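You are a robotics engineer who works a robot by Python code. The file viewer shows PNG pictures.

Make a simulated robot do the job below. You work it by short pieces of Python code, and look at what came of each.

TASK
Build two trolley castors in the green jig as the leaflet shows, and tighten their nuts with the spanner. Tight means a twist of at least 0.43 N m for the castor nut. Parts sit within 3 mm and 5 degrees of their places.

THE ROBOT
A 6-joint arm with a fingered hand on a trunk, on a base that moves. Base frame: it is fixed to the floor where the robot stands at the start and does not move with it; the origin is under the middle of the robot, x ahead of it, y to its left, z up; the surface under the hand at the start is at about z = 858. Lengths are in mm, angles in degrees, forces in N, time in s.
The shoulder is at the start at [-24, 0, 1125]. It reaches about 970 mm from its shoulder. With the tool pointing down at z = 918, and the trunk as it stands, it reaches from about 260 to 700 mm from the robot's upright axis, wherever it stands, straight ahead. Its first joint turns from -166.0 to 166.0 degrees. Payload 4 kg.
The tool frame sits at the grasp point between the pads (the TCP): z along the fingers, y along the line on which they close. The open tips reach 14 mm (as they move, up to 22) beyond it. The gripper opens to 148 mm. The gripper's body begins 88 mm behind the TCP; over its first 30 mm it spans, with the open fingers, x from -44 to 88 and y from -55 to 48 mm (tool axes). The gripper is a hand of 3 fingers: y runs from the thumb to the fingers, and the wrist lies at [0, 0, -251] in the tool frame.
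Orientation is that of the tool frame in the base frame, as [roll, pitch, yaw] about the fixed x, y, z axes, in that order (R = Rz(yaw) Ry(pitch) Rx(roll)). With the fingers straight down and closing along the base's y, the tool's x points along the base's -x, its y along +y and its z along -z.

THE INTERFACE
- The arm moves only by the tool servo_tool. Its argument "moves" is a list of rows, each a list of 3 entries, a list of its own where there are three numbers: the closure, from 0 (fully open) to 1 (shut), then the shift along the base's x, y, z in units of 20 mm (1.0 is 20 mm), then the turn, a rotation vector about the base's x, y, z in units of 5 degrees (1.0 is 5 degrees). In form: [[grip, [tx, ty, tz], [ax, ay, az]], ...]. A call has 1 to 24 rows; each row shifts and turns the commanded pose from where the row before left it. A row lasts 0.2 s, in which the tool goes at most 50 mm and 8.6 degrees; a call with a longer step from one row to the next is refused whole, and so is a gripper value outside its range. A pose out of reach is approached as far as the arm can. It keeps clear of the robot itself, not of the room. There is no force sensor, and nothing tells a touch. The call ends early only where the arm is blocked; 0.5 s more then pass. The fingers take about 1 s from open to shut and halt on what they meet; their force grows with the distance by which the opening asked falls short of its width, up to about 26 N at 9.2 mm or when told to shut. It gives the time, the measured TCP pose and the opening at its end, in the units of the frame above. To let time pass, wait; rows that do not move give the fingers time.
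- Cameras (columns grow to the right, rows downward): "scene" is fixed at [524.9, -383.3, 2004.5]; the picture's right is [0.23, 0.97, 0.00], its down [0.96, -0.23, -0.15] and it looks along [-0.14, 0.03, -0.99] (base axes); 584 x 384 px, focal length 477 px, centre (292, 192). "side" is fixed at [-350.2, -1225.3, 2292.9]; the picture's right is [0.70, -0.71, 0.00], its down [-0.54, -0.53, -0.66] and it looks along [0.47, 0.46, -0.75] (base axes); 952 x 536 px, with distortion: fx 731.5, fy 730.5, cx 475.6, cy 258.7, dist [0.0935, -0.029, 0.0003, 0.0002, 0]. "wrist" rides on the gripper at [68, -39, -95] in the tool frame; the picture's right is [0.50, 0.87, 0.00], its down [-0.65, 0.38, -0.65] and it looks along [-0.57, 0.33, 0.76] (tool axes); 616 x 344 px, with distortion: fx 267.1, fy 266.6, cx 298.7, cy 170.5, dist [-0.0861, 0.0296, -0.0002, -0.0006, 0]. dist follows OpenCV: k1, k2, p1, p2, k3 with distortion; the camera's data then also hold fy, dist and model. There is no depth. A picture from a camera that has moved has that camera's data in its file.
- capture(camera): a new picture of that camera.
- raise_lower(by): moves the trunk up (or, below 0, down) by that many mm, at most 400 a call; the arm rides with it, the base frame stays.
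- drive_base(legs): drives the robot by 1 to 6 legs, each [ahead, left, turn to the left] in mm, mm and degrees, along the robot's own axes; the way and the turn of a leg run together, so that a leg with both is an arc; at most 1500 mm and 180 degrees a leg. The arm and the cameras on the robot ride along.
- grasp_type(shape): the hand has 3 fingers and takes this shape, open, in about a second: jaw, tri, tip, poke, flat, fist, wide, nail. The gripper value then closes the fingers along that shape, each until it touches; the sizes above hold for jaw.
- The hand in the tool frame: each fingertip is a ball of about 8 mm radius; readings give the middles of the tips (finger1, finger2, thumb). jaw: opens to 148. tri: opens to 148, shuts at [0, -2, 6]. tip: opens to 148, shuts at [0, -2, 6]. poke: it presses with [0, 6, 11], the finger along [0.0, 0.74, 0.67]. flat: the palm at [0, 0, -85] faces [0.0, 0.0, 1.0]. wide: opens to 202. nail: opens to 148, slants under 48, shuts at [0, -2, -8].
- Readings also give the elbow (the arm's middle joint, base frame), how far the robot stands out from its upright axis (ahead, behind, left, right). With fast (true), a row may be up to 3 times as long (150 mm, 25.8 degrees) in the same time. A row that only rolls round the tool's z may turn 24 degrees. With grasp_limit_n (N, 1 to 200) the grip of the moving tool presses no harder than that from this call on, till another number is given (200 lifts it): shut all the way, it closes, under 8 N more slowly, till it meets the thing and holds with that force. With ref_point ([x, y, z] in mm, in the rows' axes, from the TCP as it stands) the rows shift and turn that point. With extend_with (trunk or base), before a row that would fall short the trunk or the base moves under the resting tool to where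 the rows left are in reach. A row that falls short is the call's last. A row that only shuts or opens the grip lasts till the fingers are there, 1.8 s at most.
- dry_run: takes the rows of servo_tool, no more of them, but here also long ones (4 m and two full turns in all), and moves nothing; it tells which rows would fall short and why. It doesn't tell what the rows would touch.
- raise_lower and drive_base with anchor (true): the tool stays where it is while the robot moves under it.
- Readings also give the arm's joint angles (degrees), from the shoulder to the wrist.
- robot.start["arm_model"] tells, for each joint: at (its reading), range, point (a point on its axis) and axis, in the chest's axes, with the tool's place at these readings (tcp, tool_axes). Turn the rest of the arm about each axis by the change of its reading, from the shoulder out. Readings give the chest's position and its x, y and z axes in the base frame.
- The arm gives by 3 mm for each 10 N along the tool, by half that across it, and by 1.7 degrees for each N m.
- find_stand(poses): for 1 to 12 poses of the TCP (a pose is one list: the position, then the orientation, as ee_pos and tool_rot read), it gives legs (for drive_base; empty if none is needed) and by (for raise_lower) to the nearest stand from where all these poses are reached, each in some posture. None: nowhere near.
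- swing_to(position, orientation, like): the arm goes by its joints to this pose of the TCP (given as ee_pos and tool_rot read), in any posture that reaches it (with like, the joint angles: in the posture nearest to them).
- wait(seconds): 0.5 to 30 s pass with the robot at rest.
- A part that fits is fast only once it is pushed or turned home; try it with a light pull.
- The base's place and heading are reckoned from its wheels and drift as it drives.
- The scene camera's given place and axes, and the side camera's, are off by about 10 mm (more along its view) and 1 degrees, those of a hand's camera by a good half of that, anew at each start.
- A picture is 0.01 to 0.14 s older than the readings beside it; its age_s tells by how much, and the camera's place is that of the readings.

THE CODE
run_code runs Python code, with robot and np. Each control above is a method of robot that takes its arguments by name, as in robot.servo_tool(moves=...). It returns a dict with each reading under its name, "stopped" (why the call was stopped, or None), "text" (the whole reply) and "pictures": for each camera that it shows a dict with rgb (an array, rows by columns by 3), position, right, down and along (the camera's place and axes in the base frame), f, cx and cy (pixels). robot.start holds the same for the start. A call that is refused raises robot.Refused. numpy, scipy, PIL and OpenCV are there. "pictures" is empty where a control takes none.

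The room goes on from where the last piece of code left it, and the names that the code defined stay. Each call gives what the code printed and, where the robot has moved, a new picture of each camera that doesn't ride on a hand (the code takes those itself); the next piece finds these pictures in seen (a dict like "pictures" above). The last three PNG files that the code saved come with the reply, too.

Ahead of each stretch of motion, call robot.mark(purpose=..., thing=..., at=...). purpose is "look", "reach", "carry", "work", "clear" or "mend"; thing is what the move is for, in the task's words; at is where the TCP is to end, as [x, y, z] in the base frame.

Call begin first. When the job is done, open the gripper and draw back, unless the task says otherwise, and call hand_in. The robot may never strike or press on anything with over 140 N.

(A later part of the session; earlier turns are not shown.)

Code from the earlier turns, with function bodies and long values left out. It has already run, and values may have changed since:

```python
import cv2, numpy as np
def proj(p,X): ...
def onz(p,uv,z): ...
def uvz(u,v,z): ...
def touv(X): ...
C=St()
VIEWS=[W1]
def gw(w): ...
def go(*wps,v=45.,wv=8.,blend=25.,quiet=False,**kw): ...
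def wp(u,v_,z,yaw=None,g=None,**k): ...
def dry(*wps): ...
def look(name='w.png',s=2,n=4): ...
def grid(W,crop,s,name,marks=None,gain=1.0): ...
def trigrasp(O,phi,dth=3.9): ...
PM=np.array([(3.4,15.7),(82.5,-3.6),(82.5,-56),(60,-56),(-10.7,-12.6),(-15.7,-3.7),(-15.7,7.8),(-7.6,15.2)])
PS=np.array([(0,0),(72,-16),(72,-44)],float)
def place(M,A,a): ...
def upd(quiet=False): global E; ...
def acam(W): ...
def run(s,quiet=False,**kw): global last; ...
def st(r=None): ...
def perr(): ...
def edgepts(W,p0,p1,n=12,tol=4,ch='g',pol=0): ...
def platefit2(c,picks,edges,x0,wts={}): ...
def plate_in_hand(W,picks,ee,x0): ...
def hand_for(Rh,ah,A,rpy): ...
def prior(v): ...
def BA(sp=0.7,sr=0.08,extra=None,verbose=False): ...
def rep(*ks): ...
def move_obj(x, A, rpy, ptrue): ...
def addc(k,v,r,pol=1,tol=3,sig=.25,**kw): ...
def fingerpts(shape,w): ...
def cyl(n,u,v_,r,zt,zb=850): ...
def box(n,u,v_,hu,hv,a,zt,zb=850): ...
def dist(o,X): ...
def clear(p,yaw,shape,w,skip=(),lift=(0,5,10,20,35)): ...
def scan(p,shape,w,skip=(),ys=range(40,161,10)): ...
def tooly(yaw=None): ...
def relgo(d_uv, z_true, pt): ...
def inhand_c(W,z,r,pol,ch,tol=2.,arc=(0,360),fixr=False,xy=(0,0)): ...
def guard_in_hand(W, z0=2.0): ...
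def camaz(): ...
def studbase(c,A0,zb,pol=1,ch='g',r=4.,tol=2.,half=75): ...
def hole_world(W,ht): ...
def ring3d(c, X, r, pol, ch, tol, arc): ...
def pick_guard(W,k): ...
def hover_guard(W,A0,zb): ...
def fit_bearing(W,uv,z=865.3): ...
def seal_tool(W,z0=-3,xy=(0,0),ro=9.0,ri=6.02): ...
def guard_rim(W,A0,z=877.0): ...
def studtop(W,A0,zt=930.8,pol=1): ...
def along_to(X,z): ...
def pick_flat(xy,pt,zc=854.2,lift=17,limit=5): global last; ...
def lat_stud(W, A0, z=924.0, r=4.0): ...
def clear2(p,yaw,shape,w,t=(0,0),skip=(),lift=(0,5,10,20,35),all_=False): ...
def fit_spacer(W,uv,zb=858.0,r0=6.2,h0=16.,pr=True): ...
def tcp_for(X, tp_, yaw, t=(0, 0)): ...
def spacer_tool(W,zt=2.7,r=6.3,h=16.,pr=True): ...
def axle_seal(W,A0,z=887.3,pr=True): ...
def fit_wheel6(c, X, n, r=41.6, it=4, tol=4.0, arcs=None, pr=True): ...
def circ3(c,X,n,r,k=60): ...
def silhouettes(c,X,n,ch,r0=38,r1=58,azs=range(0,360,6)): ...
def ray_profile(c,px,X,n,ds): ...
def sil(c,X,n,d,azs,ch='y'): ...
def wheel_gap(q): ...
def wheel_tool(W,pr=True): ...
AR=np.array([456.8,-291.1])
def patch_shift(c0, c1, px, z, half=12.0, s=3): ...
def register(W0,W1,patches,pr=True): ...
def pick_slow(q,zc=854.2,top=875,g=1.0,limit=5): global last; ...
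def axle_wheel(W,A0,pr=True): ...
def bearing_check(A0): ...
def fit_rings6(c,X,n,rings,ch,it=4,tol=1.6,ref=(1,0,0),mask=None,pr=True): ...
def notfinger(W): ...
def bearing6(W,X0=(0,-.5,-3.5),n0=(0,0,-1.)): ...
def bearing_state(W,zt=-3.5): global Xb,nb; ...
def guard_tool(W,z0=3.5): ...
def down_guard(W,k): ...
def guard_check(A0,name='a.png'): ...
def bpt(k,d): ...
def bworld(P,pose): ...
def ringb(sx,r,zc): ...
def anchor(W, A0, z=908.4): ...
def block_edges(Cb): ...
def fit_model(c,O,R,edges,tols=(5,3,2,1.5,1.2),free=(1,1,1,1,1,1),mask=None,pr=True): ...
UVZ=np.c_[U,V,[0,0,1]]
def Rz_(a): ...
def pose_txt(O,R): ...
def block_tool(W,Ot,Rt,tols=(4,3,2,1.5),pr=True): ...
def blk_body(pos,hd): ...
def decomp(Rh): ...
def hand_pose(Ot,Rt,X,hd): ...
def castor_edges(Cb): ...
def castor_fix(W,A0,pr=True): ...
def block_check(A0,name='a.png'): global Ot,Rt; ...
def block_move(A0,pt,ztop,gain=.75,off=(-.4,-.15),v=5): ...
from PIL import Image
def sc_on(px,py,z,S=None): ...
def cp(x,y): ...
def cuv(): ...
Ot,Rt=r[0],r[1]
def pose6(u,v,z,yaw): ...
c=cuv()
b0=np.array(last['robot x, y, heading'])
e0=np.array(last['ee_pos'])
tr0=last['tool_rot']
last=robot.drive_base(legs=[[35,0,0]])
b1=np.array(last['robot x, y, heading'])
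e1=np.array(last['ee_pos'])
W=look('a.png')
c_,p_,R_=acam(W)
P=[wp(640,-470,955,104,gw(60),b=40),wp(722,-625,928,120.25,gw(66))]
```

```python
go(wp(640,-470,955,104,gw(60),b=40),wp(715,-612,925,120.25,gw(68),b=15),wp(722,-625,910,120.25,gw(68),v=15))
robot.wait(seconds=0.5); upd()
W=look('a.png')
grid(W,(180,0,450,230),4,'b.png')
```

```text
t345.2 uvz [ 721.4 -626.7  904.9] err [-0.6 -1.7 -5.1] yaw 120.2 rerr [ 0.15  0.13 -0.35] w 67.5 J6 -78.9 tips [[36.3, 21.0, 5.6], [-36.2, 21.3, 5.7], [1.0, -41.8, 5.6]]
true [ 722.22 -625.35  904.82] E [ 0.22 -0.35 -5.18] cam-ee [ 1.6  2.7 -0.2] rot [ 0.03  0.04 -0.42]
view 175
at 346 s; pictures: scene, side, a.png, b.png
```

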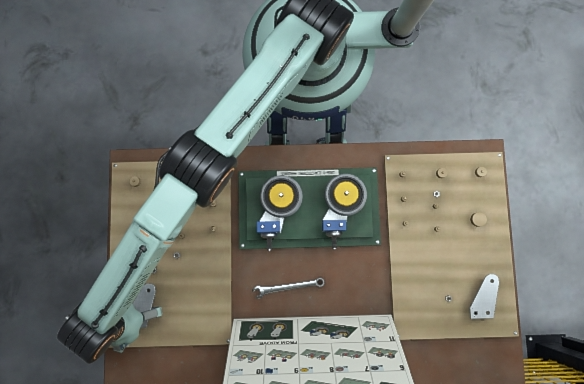

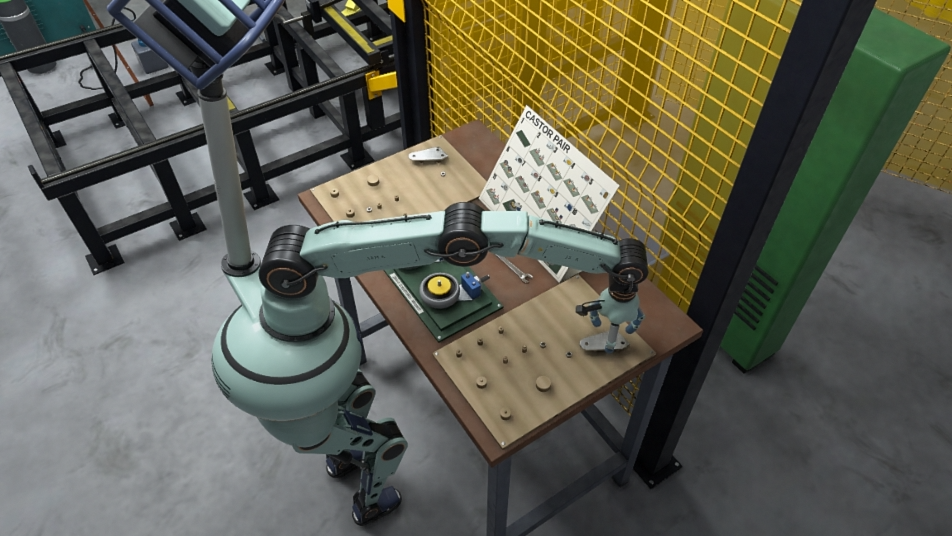

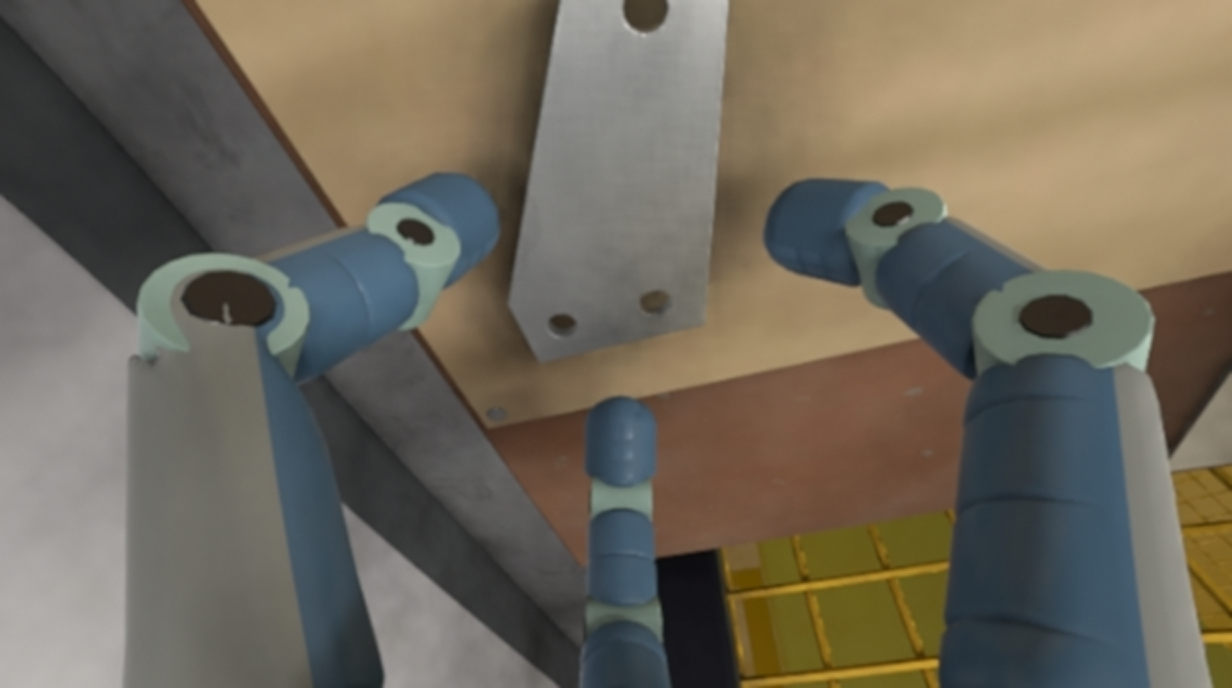

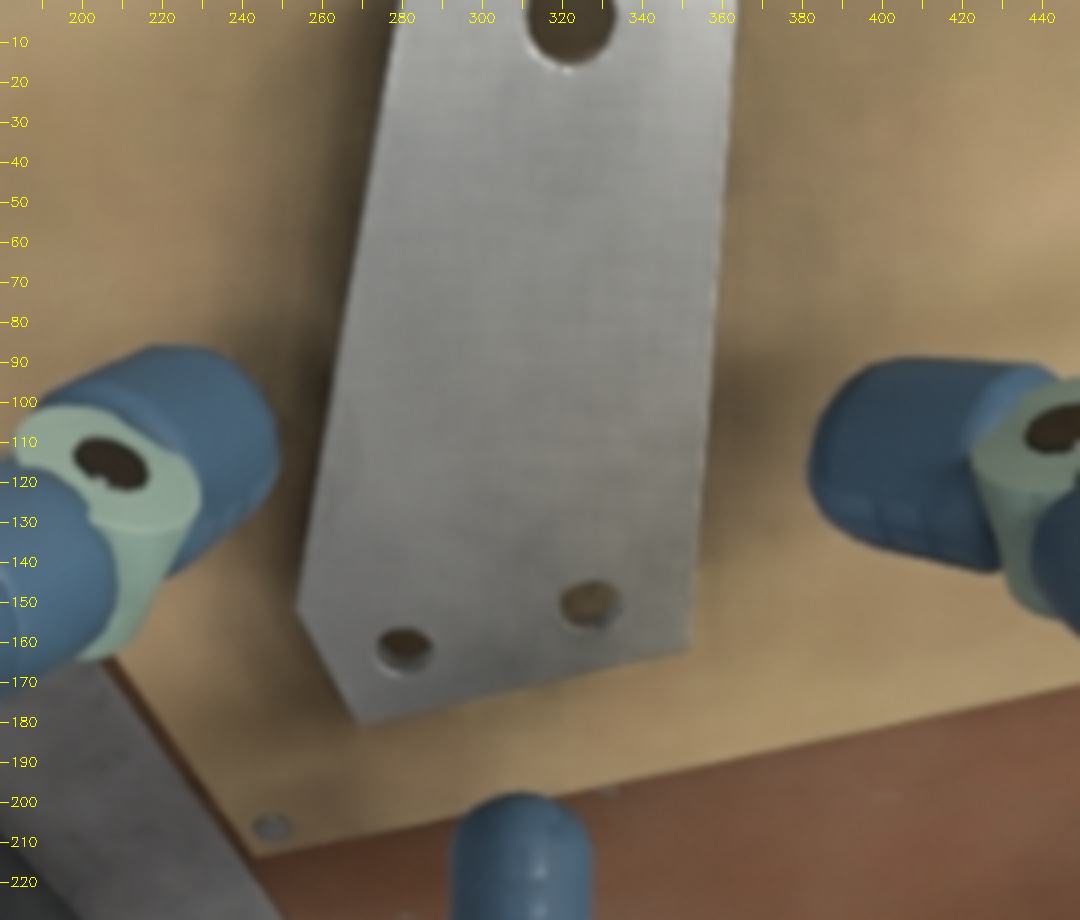

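```python
PT=3.5; HR=4.5
def plate_edges(Cb):
    P=[];T=[]
    n=len(PM)
    for i in range(n):
        a,b=PM[i],PM[(i+1)%n]; L=np.linalg.norm(b-a); t=(b-a)/L; nrm=np.array([-t[1],t[0]])
        if nrm@(a-PM.mean(0))<0: nrm=-nrm
        z=-PT if nrm@(Cb[:2]-a)>0 else 0
        for s in np.arange(2,L-1.5,2.0): P.append([*(a+t*s),z]); T.append([*t,0])
    for h in PS:
        for a in np.radians(np.arange(0,360,15)):
            d=np.array([np.cos(a),np.sin(a)]); q=h+HR*d
            k=d@(Cb[:2]-q)/np.linalg.norm(Cb[:2]-q)
            if k>0.35: z=0
            elif k<-0.6: z=-PT
            else: continue
            P.append([*q,z]); T.append([-d[1],d[0],0])
    return np.array(P),np.array(T)
def plate_tool(W,O,R,tols=(6,4,3,2,1.5),free=(1,1,1,1,1,1),name=None,crop=(200,0,430,220),s=4):
    c_,p_,R_=acam(W)
    r=fit_model(c_,p_+R_@O,R_@R,plate_edges,tols,free,mask=notfinger(W))
    Ow,Rw=r[0],r[1]
    O2,R2=R_.T@(Ow-p_),R_.T@Rw
    Ru=UVZ.T@Rw
    print('in tool',O2.round(2),'ctr',(O2+R2@np.array([57.8,-21.2,0])).round(2),'| A at',touv(Ow).round(2),'ctr z %.2f'%(Ow+Rw@np.array([57.8,-21.2,0]))[2],'heading %.2f'%np.degrees(np.arctan2(Ru[1,0],Ru[0,0])),'tilt',np.degrees(Ru[:2,2]).round(2))
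    if name:
        Pm,_=plate_edges(Rw.T@(np.array(c_['position'])-Ow))
        grid(W,crop,s,name,marks=proj(c_,Ow+Pm@Rw.T))
    return O2,R2,Ow,Rw
c_,p_,R_=acam(W)
h=touv(onz(c_,(322,4),878)); l=touv(onz(c_,(327.5,150.5),878)); s_=touv(onz(c_,(280.5,162),878)); print(h,l-h,s_-h)
Op,Rp,Ow,Rw=plate_tool(W,R_.T@(uvz(*h)-p_),R_.T@UVZ,name='b.png')
```

```text
[ 666.95040903 -605.85115003  878.        ] [ 71.42972558 -15.54953094   0.        ] [ 71.47627687 -43.83053102   0.        ]
res 0.18 114 / 179
in tool [ 51.14 -28.21  25.92] ctr [-3.14  0.84 25.52] | A at [ 667.16 -605.8   878.95] ctr z 879.30 heading -0.13 tilt [-0.7  -0.94]
Traceback (most recent call last):
  File "code204", line 32, in <module>
    Op,Rp,Ow,Rw=plate_tool(W,R_.T@(uvz(*h)-p_),R_.T@UVZ,name='b.png')
                ~~~~~~~~~~^^^^^^^^^^^^^^^^^^^^^^^^^^^^^^^^^^^^^^^^^^^
  File "code204", line 28, in plate_tool
    grid(W,crop,s,name,marks=proj(c_,Ow+Pm@Rw.T))
    ~~~~^^^^^^^^^^^^^^^^^^^^^^^^^^^^^^^^^^^^^^^^^
  File "code12", line 11, in grid
    for m in (marks or []):
              ^^^^^^^^^^^
ValueError: The truth value of an array with more than one element is ambiguous. Use a.any() or a.all()
at 346 s; pictures: none, as the robot has not moved
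```

```python
import cv2
def overlay(W,px,name,crop=(200,0,430,220),s=4,gain=1.0):
    x0,y0,x1,y1=crop
    im=cv2.resize(np.clip(W['rgb'][y0:y1,x0:x1]*gain,0,255).astype(np.uint8),None,fx=s,fy=s,interpolation=cv2.INTER_CUBIC)
    for k,P in enumerate(px if isinstance(px,list) else [px]):
        for q in P:
            if np.all(np.isfinite(q)) and abs(q).max()<5000: cv2.circle(im,(int(round((q[0]-x0+.5)*s-.5)),int(round((q[1]-y0+.5)*s-.5))),1,[(255,0,255),(0,255,255),(255,60,0),(0,255,0)][k%4],-1)
    Image.fromarray(im).save(name)
def plate_tool(W,O,R,tols=(6,4,3,2,1.5),free=(1,1,1,1,1,1),name=None,crop=(200,0,430,220),s=4):
    c_,p_,R_=acam(W)
    r=fit_model(c_,p_+R_@O,R_@R,plate_edges,tols,free,mask=notfinger(W))
    Ow,Rw=r[0],r[1]
    O2,R2=R_.T@(Ow-p_),R_.T@Rw
    Ru=UVZ.T@Rw
    print('in tool',O2.round(2),'ctr',(O2+R2@np.array([57.8,-21.2,0])).round(2),'| A at',touv(Ow).round(2),'ctr z %.2f'%(Ow+Rw@np.array([57.8,-21.2,0]))[2],'heading %.2f'%np.degrees(np.arctan2(Ru[1,0],Ru[0,0])),'tilt',np.degrees(Ru[:2,2]).round(2))
    if name:
        Pm,_=plate_edges(Rw.T@(np.array(c_['position'])-Ow))
        overlay(W,proj(c_,Ow+Pm@Rw.T),name,crop,s)
    return O2,R2,Ow,Rw
Op,Rp,Ow,Rw=plate_tool(W,R_.T@(uvz(*h)-p_),R_.T@UVZ,name='b.png')
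r=plate_tool(W,R_.T@(uvz(*h)-p_),R_.T@UVZ,free=(1,1,1,0,0,1))
```

```text
res 0.18 114 / 179
in tool [ 51.14 -28.21  25.92] ctr [-3.14  0.84 25.52] | A at [ 667.16 -605.8   878.95] ctr z 879.30 heading -0.13 tilt [-0.7  -0.94]
res 0.15 111 / 180
in tool [ 51.1  -28.16  25.47] ctr [-3.19  0.88 25.42] | A at [ 667.23 -605.8   879.4 ] ctr z 879.40 heading -0.13 tilt [-0.  0.]
at 346 s; pictures: b.png
```

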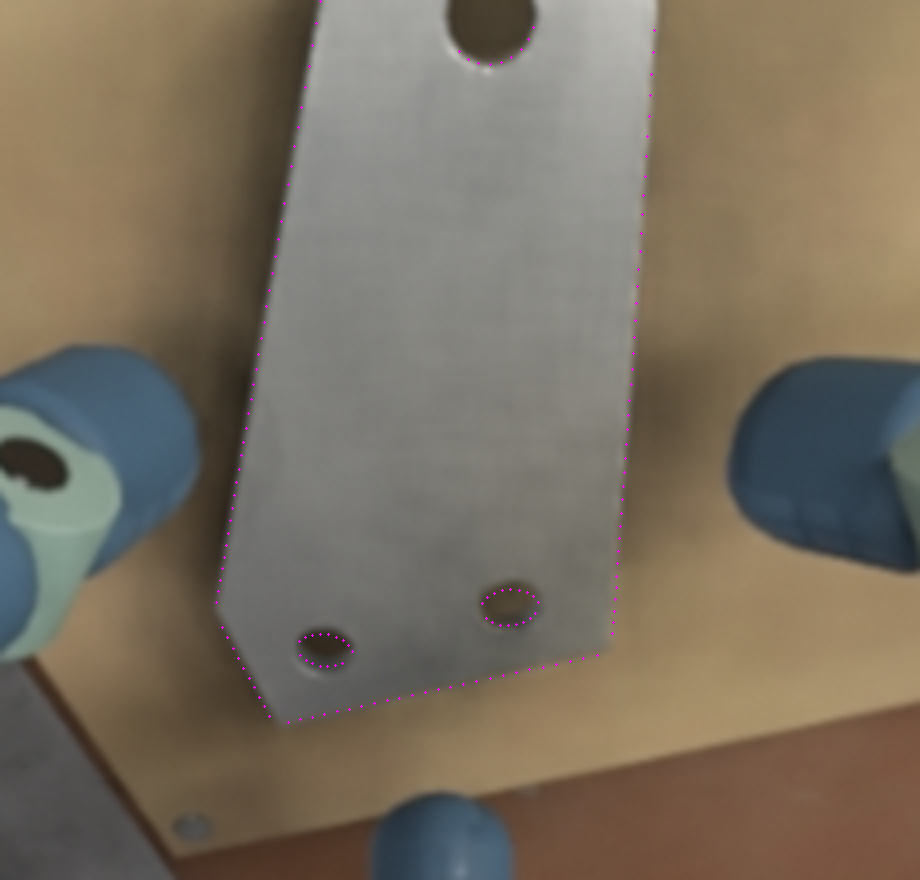

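```python
c=cuv()
go(wp(c[0]+2.6,c[1]-1.6,c[2]-8,120.45,gw(68),b=4),wp(c[0]+2.6,c[1]-1.6,c[2]-20,120.45,gw(68),v=4),v=6)
robot.wait(seconds=0.5); upd()
W1=VIEWS[175]
W=look(None); c_,p_,R_=acam(W)
Op,Rp,Ow,Rw=plate_tool(W,R_.T@(Ow-p_),R_.T@UVZ,name='b.png',free=(1,1,1,0,0,1))
```

```text
t347.2 uvz [ 724.2 -627.8  887.6] err [-0.4 -1.2 -2.4] yaw 120.5 rerr [ 0.07  0.07 -0.55] w 67.5 J6 -78.8 tips [[36.3, 21.0, 5.6], [-36.2, 21.3, 5.7], [1.0, -41.8, 5.6]]
true [ 724.85 -627.12  887.34] E [ 0.25 -0.52 -2.66] cam-ee [ 1.3  1.3 -0.5] rot [ 0.06  0.14 -0.63]
view 176
res 0.15 104 / 179
in tool [ 53.97 -28.94   8.28] ctr [-0.34  0.06  8.11] | A at [ 667.37 -605.94  879.24] ctr z 879.24 heading -0.19 tilt [ 0. -0.]
at 348 s; pictures: scene, side, b.png
```

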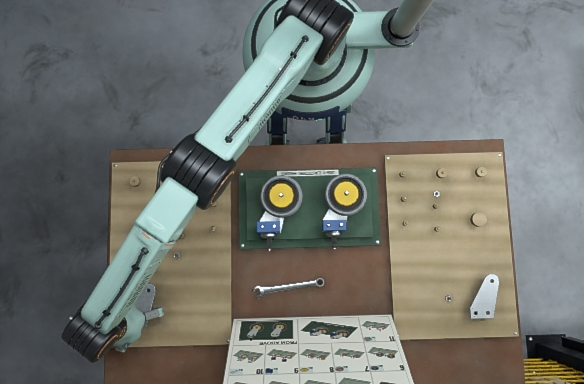

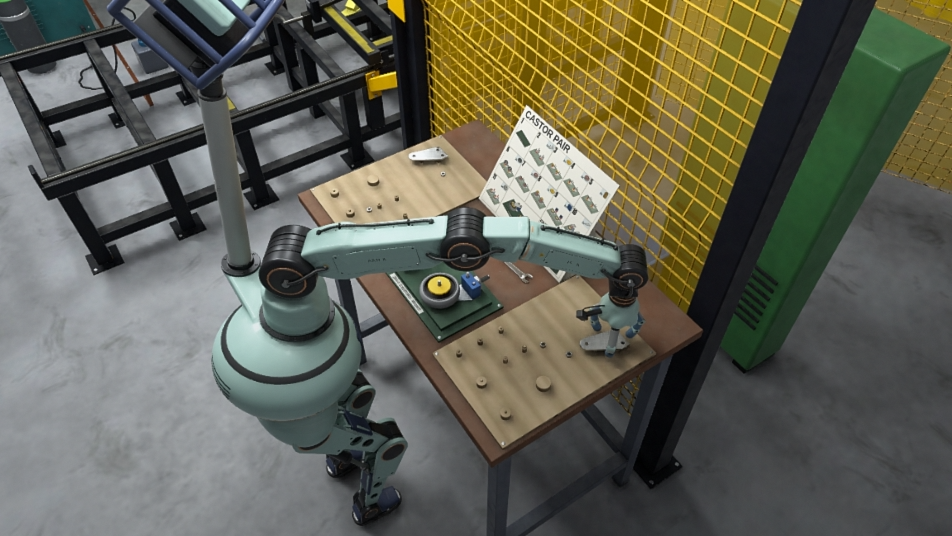

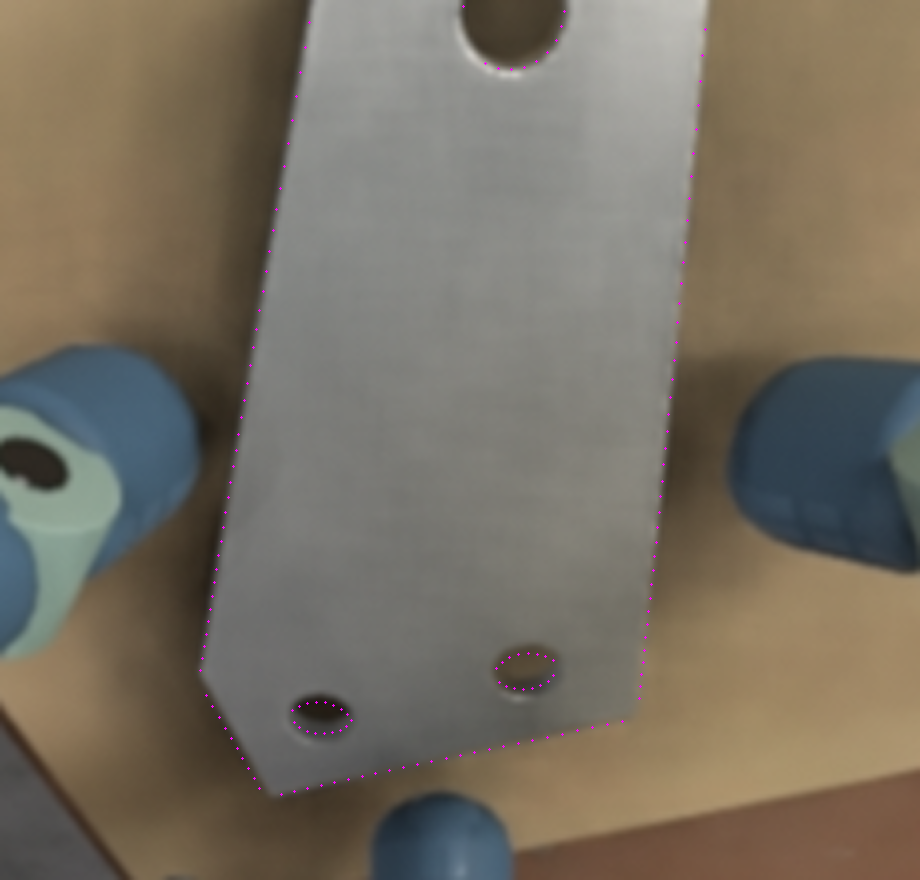

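```python
def rectview(W,Ow,Rw,x0,x1,y0,y1,z=0,s=8,gain=1.3):
    c_,_,_=acam(W)
    xs=np.arange(x0,x1,1/s); ys=np.arange(y1,y0,-1/s)
    X,Y=np.meshgrid(xs,ys); P=np.stack([X.ravel(),Y.ravel(),np.full(X.size,z)],1)
    px=proj(c_,Ow+P@Rw.T).reshape(len(ys),len(xs),2).astype(np.float32)
    im=cv2.remap(W['rgb'],px[...,0],px[...,1],cv2.INTER_CUBIC)
    im=np.clip(im*gain,0,255).astype(np.uint8)
    for x in range(int(np.ceil(x0/10))*10,int(x1),10):
        cv2.putText(im,str(x),(int((x-x0)*s)-8,12),0,0.4,(255,255,0)); cv2.line(im,(int((x-x0)*s),14),(int((x-x0)*s),20),(255,255,0))
    for y in range(int(np.ceil(y0/10))*10,int(y1),10):
        cv2.putText(im,str(y),(8,int((y1-y)*s)+4),0,0.4,(255,255,0)); cv2.line(im,(0,int((y1-y)*s)),(6,int((y1-y)*s)),(255,255,0))
    return im,(lambda q:(int(round((q[0]-x0)*s)),int(round((y1-q[1])*s))))
ims=[]
for Wk in (VIEWS[175],VIEWS[176]):
    im,f_=rectview(Wk,uvz(667.0,-605.9,878),UVZ,-12,92,-62,22,s=9)
    for h_ in PS:
        for a in np.radians(np.arange(0,360,20)): cv2.circle(im,f_(h_+4.5*np.array([np.cos(a),np.sin(a)])),1,(255,0,255),-1)
    for q in PM: cv2.circle(im,f_(q),2,(0,255,255),-1)
    ims.append(im)
Image.fromarray(ims[0]).save('a.png'); Image.fromarray(ims[1]).save('b.png')
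```

```text
at 348 s; pictures: a.png, b.png
```

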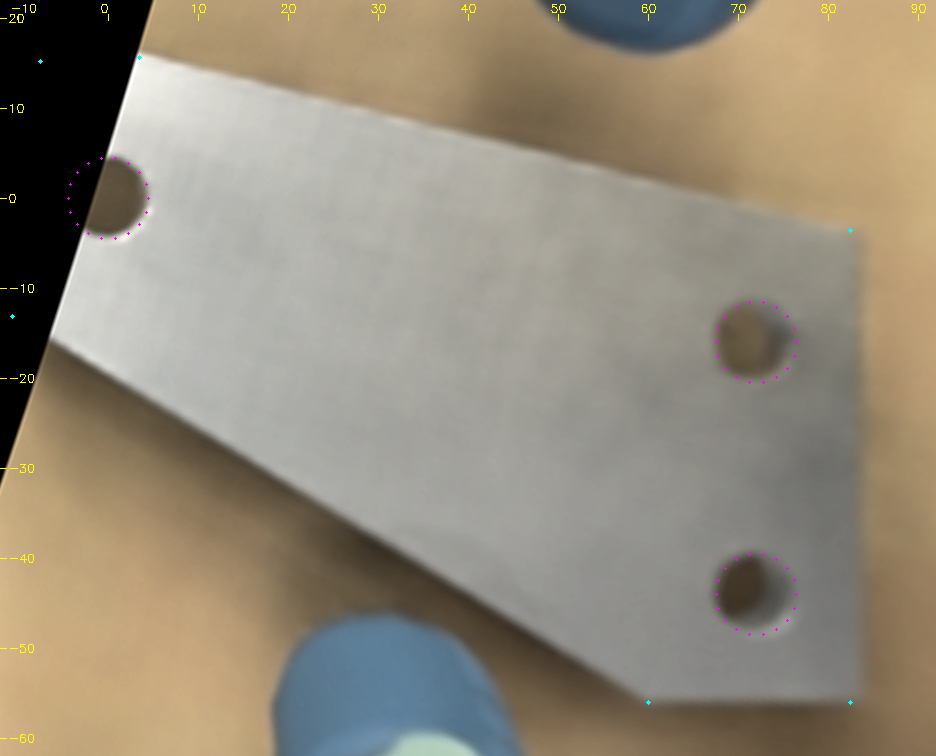

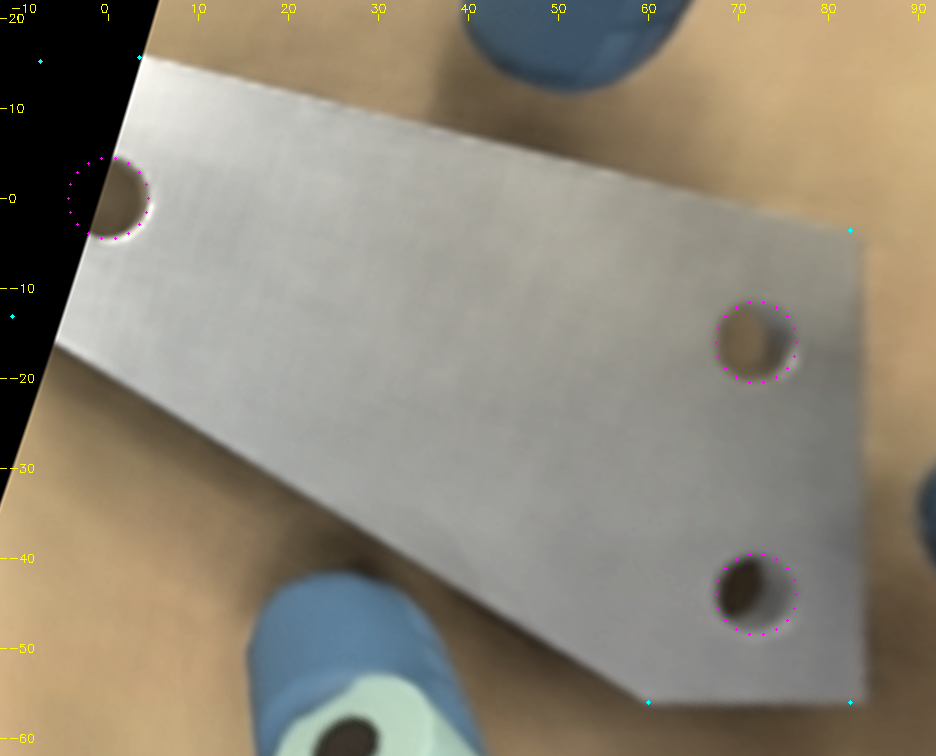

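```python
PM=np.array(PM); PM[0]=[3.4,15.8]; PM[1]=[84,-4]; PM[2]=[84,-56]; PT=5.0
g_=trigrasp(place(PM,(0,0),0),-18); print(g_)
GC=np.r_[g_[0][:2],0]
def plate_tool(W,O,R,tols=(6,4,3,2,1.5),free=(1,1,1,1,1,1),name=None,crop=(200,0,430,220),s=4):
    c_,p_,R_=acam(W)
    r=fit_model(c_,p_+R_@O,R_@R,plate_edges,tols,free,mask=notfinger(W))
    Ow,Rw=r[0],r[1]
    O2,R2=R_.T@(Ow-p_),R_.T@Rw
    Ru=UVZ.T@Rw
    print('in tool',O2.round(2),'ctr',(O2+R2@GC).round(2),'| A at',touv(Ow).round(2),'ctr z %.2f'%(Ow+Rw@GC)[2],'heading %.2f'%np.degrees(np.arctan2(Ru[1,0],Ru[0,0])),'tilt',np.degrees(Ru[:2,2]).round(2))
    if name:
        Pm,_=plate_edges(Rw.T@(np.array(c_['position'])-Ow))
        overlay(W,proj(c_,Ow+Pm@Rw.T),name,crop,s)
    return O2,R2,Ow,Rw
Op,Rp,Ow,Rw=plate_tool(W,R_.T@(uvz(667,-605.9,878)-p_),R_.T@UVZ)
Op,Rp,Ow,Rw=plate_tool(W,R_.T@(uvz(667,-605.9,878)-p_),R_.T@UVZ,free=(1,1,1,0,0,1))
d=touv(Ow+Rw@GC)-touv(p_); print(d)
c=cuv()
go(wp(c[0]+d[0]*0.8,c[1]+d[1]*0.8,c[2]+d[2]+3.0,120.6,gw(62)),v=3)
robot.wait(seconds=0.5); upd()
W=look(None); c_,p_,R_=acam(W)
Op,Rp,Ow,Rw=plate_tool(W,R_.T@(Ow-p_),R_.T@UVZ,name='b.png',free=(1,1,1,0,0,1))
```

```text
(array([ 59.10748691, -21.71013209,  34.58523498]), [array([51.91681222, 12.11933253]), array([ 92.        , -32.39755745]), array([ 30.50738367, -47.46178071])])
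res 0.13 126 / 181
in tool [ 54.22 -29.1    8.38] ctr [-1.3   0.61  8.99] | A at [ 667.09 -605.85  879.13] ctr z 878.35 heading -0.11 tilt [ 0.74 -0.03]
res 0.14 126 / 181
in tool [ 54.48 -29.16   9.15] ctr [-1.06  0.51  8.98] | A at [ 666.86 -605.69  878.36] ctr z 878.36 heading -0.15 tilt [ 0. -0.]
[ 1.05934758 -0.44326999 -8.98393753]
t348.7 uvz [ 724.8 -628.   880.3] err [-0.7 -1.  -3.7] yaw 120.6 rerr [-0.   0.  -0.2] w 60.0 J6 -79.3 tips [[32.8, 18.2, 5.8], [-32.8, 18.9, 5.0], [-0.7, -39.2, 5.6]]
true [ 725.08 -627.11  880.57] E [-0.37 -0.15 -3.45] cam-ee [0.6 1.7 0.5] rot [ 0.08  0.18 -0.21]
view 177
res 0.14 121 / 181
in tool [ 55.66 -28.89   3.1 ] ctr [-0.13  0.3   2.89] | A at [ 666.3  -605.21  877.68] ctr z 877.68 heading -0.08 tilt [-0.  0.]
at 349 s; pictures: scene, side, b.png
```

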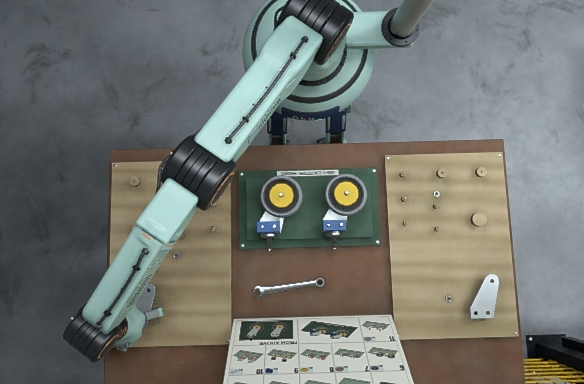

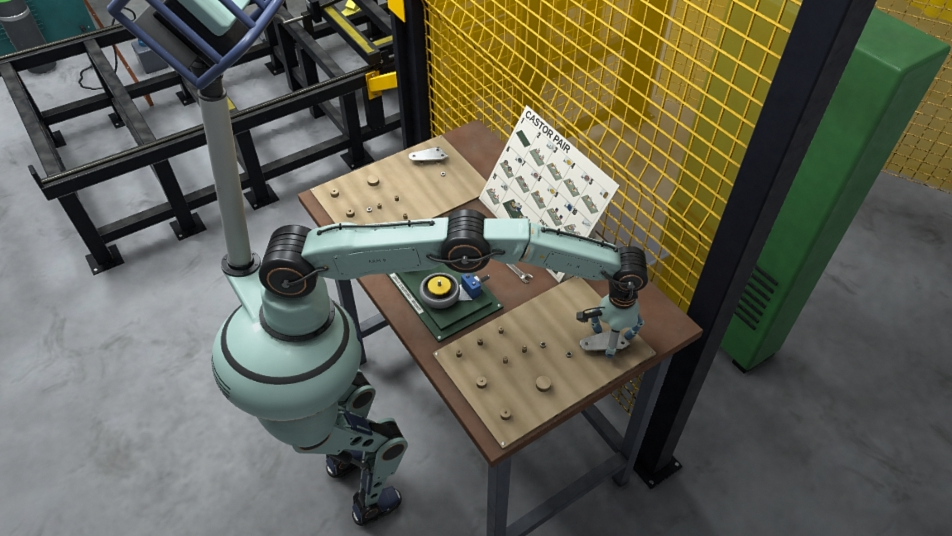

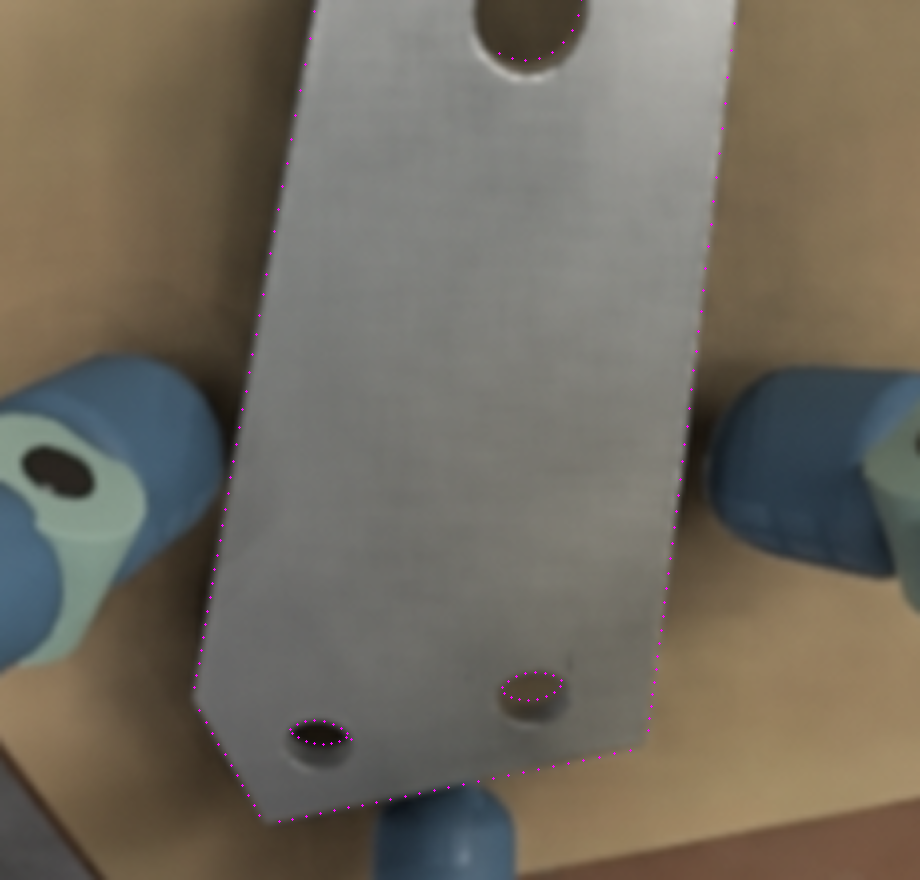

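```python
go(dict(g=gw(46.5)),grasp_limit_n=200)
W=look(None)
Op,Rp,Ow,Rw=plate_tool(W,Op,Rp,name='b.png')
```

```text
t350.3 uvz [ 724.8 -627.7  880.3] err [-0.6 -0.7 -3.7] yaw 120.6 rerr [ 0.07  0.07 -0.2 ] w 50.6 J6 -79.3 tips [[25.9, 21.5, 5.6], [-22.0, 12.5, 3.1], [0.5, -34.3, 6.3]]
view 178
res 0.17 53 / 181
in tool [ 54.42 -25.08 -27.56] ctr [ 1.59  1.2  -5.56] | A at [ 670.06 -603.4   908.29] ctr z 886.07 heading 0.21 tilt [20.98 -1.55]
at 350 s; pictures: scene, side, b.png
```

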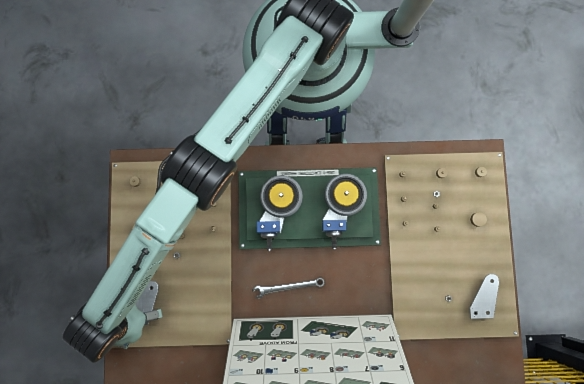

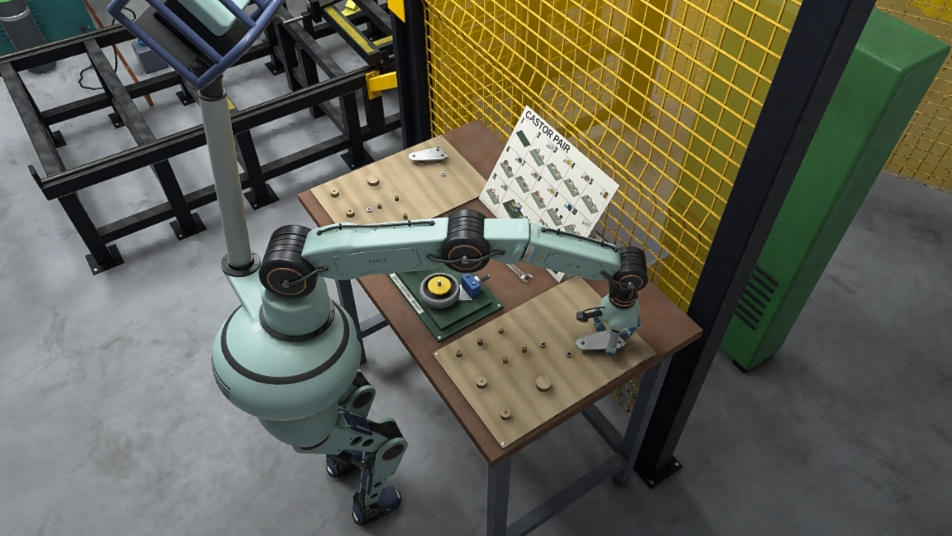

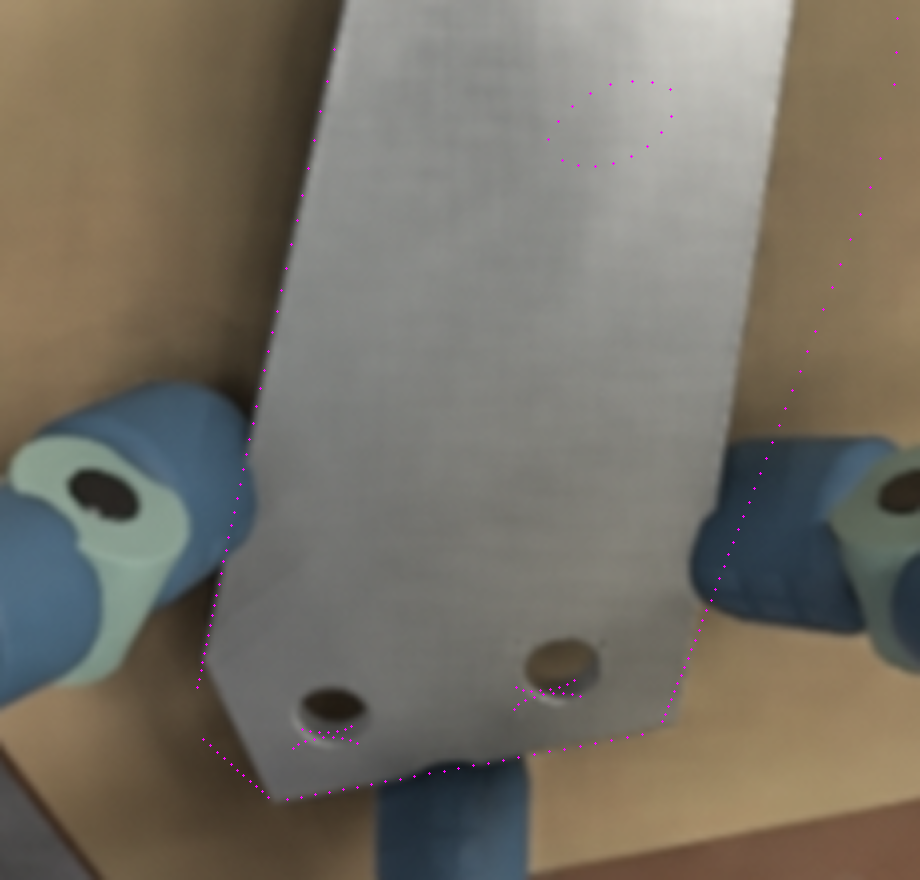

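```python
def plate_init(W,pL,pS,z):
    c_,p_,R_=acam(W)
    l=touv(onz(c_,pL,z)); s_=touv(onz(c_,pS,z)); print('LS',np.linalg.norm(l-s_).round(2))
    a=np.degrees(np.arctan2(*(l-s_)[1::-1]))-90
    Rw=UVZ@Rz_(a); Ow=uvz(*((l+s_)/2))-Rw@np.array([72,-30,0])
    return R_.T@(Ow-p_),R_.T@Rw
O_,R0_=plate_init(W,(200+563/4,672/4),(200+333/4,715/4),880)
O_,R0_,_,_=plate_tool(W,O_,R0_,free=(1,1,1,0,0,1))
Op,Rp,Ow,Rw=plate_tool(W,O_,R0_,tols=(3,2,1.5),name='b.png')
tips=np.array(last['fingertips']); print(((tips-Op)@Rp).round(1))
st()
```

```text
LS 28.02
res 0.31 73 / 181
in tool [ 62.74 -28.56   1.18] ctr [ 6.38 -0.47  0.93] | A at [ 661.79 -599.51  879.59] ctr z 879.59 heading -1.21 tilt [0. 0.]
res 0.13 93 / 180
in tool [ 64.01 -28.8    3.97] ctr [ 7.61 -0.99  0.71] | A at [ 660.75 -598.72  876.8 ] ctr z 879.81 heading -1.43 tilt [-2.87  0.18]
[[ 62.5   7.1  -5. ]
 [ 89.1 -33.9  -4.1]
 [ 39.6 -49.8  -4.6]]
t350.3 uvz [ 724.8 -627.7  880.3] err [-0.6 -0.7 -3.7] yaw 120.6 rerr [ 0.07  0.07 -0.2 ] w 50.6 J6 -79.3 tips [[25.9, 21.5, 5.6], [-22.0, 12.5, 3.1], [0.5, -34.3, 6.3]]
at 350 s; pictures: b.png
```

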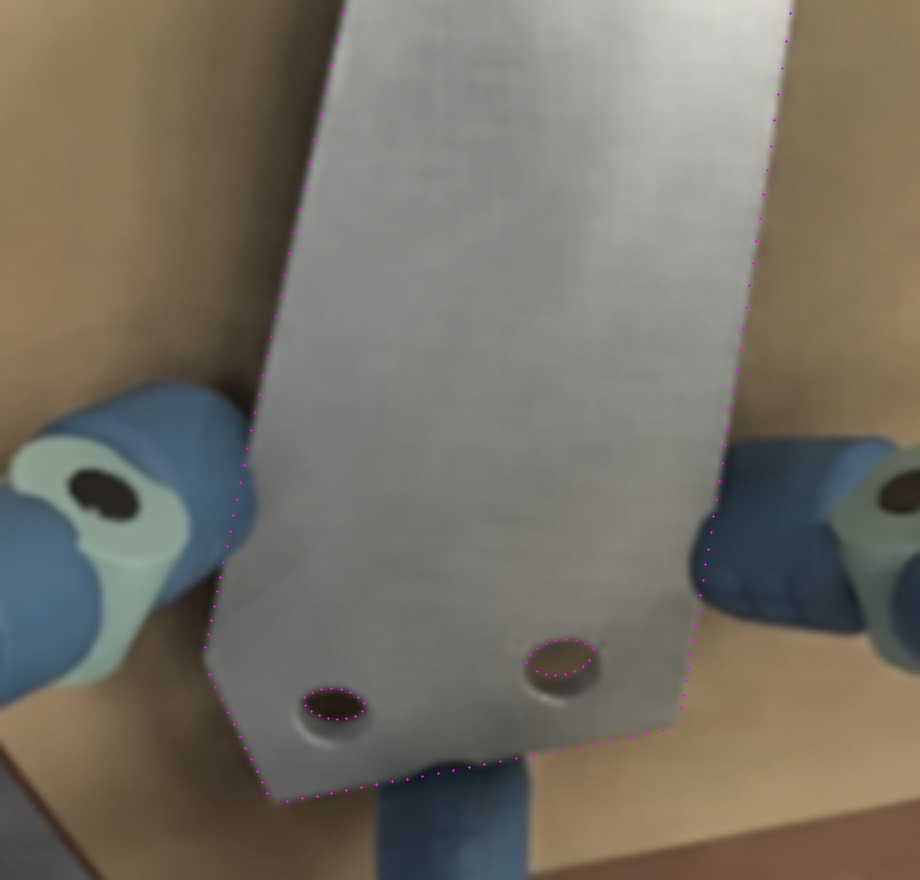

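```python
c=cuv()
robot.mark(purpose="carry",thing="cover plate",at=list(uvz(AR[0]+66,AR[1]-23,922)))
go(wp(c[0],c[1],c[2]+7,C.yaw,C.g),v=2)
W=look(None); Op,Rp,Ow,Rw=plate_tool(W,Op,Rp,tols=(4,3,2,1.5),name='b.png')
print(((np.array(last['fingertips'])-Op)@Rp).round(1))
last=robot.wait(seconds=1.0); st()
W=look(None); Op,Rp,Ow,Rw=plate_tool(W,Op,Rp,tols=(4,3,2,1.5),name='c.png')
print(((np.array(last['fingertips'])-Op)@Rp).round(1))
```

```text
t351.6 uvz [ 725.6 -628.1  888.6] err [ 0.2 -1.1 -2.4] yaw 120.6 rerr [-0.   0.  -0.2] w 51.3 J6 -79.3 tips [[29.2, 16.7, 5.9], [-20.7, 12.8, 4.0], [0.0, -36.3, 6.2]]
view 179
res 0.15 75 / 188
in tool [ 61.76 -34.66   5.06] ctr [ 7.44 -3.16  0.35] | A at [ 658.77 -604.98  882.92] ctr z 887.57 heading 2.42 tilt [-6.04 -5.12]
[[ 59.8   7.1  -8.1]
 [ 88.8 -33.7  -6. ]
 [ 37.9 -48.8  -1.2]]
t352.6 uvz [ 725.5 -628.4  888.6] err [ 0.  -1.5 -2.4] yaw 120.6 rerr [-0.   0.  -0.2] w 50.5 J6 -79.3 tips [[29.4, 17.3, 5.6], [-21.0, 9.8, 3.9], [-0.8, -34.9, 5.8]]
view 180
res 0.09 89 / 180
in tool [ 61.92 -34.56  13.01] ctr [ 8.9  -3.02  0.39] | A at [ 658.56 -605.08  875.05] ctr z 887.55 heading 3.44 tilt [-10.86   3.4 ]
[[ 61.1   7.3  -3.6]
 [ 86.6 -36.3  -9.9]
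 [ 39.6 -49.   -3.8]]
at 353 s; pictures: scene, side, b.png, c.png
```

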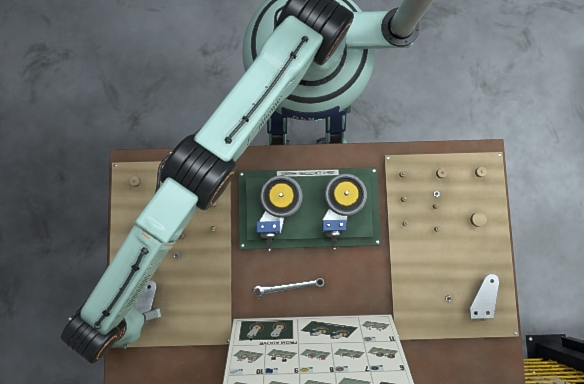

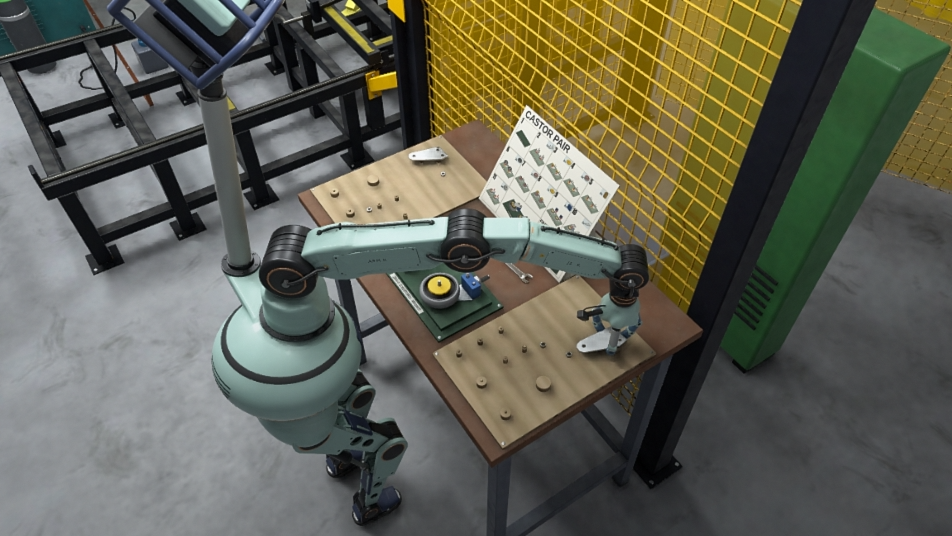

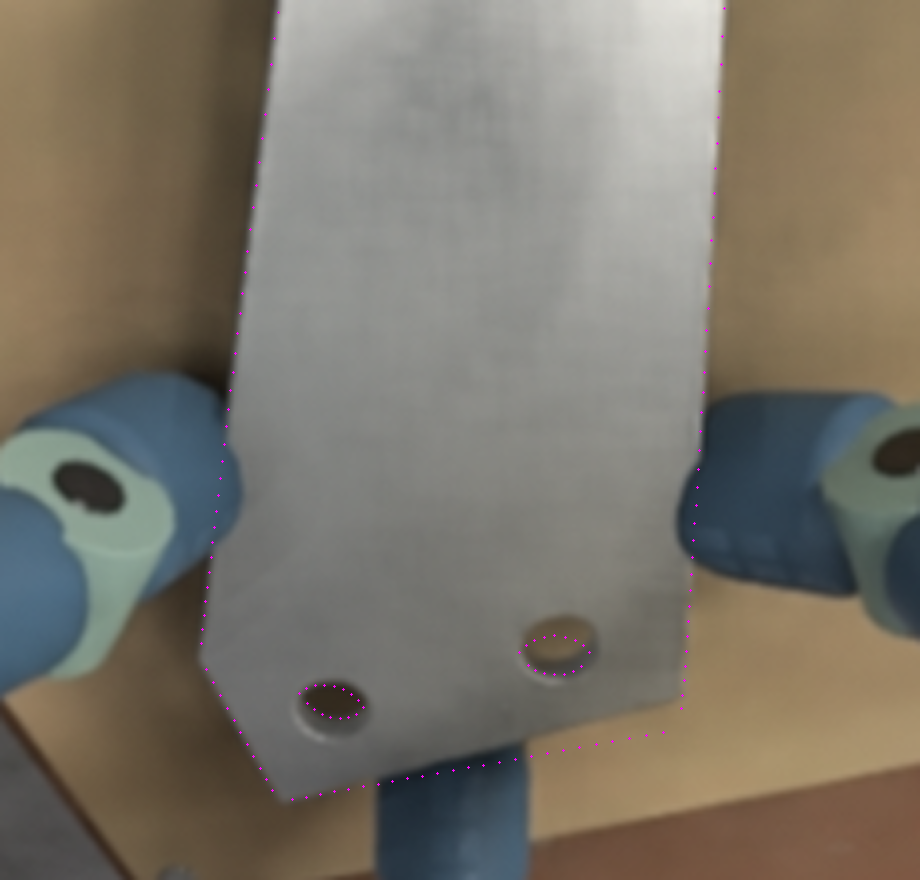

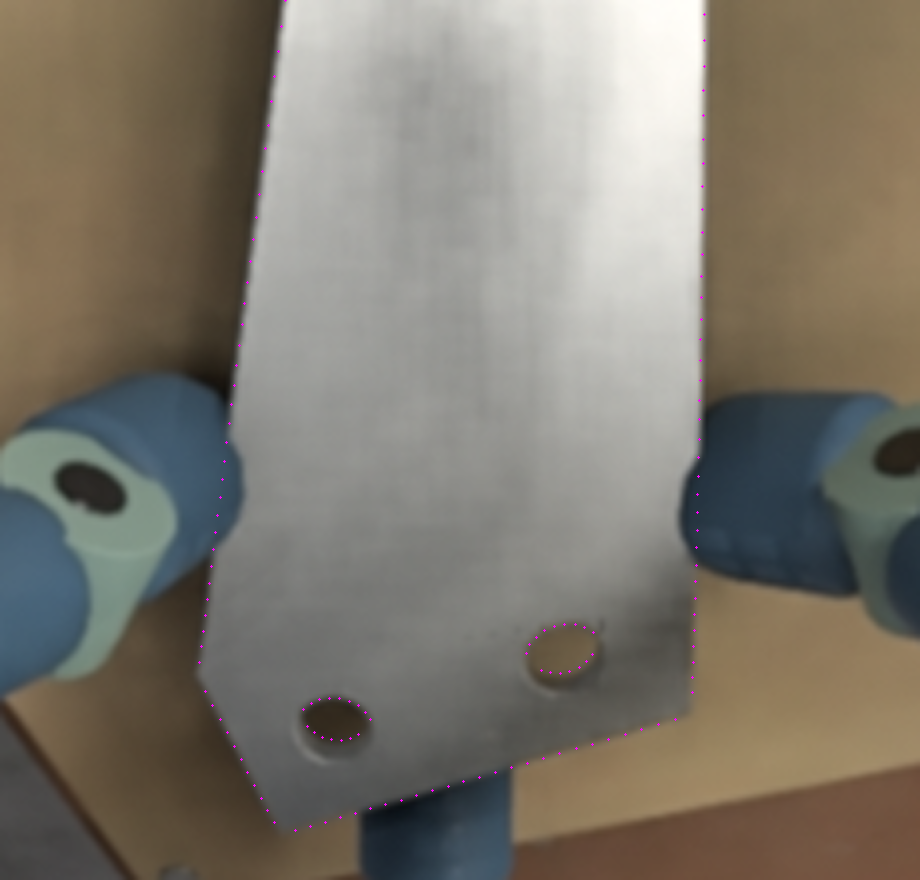

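```python
c=cuv()
robot.mark(purpose="mend",thing="cover plate",at=list(uvz(c[0]+5,c[1]-3,880)))
go(wp(c[0]+5,c[1]-3,c[2]-9.5,C.yaw-2,C.g),v=2)
W=look(None); Op,Rp,Ow,Rw=plate_tool(W,Op,Rp,tols=(6,4,3,2,1.5),name='a.png')
go(dict(g=gw(56)),grasp_limit_n=200)
go(dict(g=gw(66)))
W=look(None); c_,p_,R_=acam(W)
grid(W,(200,0,430,220),4,'b.png'); upd()
```

```text
t354.3 uvz [ 730.9 -632.2  877.5] err [ 0.4 -2.3 -4. ] yaw 118.6 rerr [-0.02 -0.28 -0.2 ] w 49.0 J6 -77.1 tips [[29.0, 18.2, 6.2], [-26.4, 16.3, 5.6], [0.1, -32.2, 5.0]]
view 181
res 0.18 14 / 180
in tool [ 64.95 -46.6  -17.81] ctr [ 15.07  -8.41 -13.4 ] | A at [ 653.4  -611.68  894.74] ctr z 890.44 heading 7.40 tilt [ 6.53 11.95]
t354.8 uvz [ 730.8 -632.5  877.7] err [ 0.4 -2.6 -3.8] yaw 118.6 rerr [-0.02 -0.28 -0.2 ] w 56.2 J6 -77.1 tips [[29.6, 16.9, 5.8], [-31.3, 18.5, 5.4], [-0.5, -35.3, 6.1]]
t355.4 uvz [ 730.8 -632.5  877.6] err [ 0.4 -2.6 -3.9] yaw 118.6 rerr [-0.02 -0.28 -0.2 ] w 66.5 J6 -77.1 tips [[34.8, 20.1, 5.8], [-35.0, 20.5, 5.9], [-0.2, -41.2, 5.4]]
view 182
true [ 730.93 -631.62  877.22] E [ 0.49 -1.67 -4.29] cam-ee [ 0.2  1.8 -0.8] rot [-0.03 -0.11 -0.22]
at 355 s; pictures: scene, side, a.png, b.png
```

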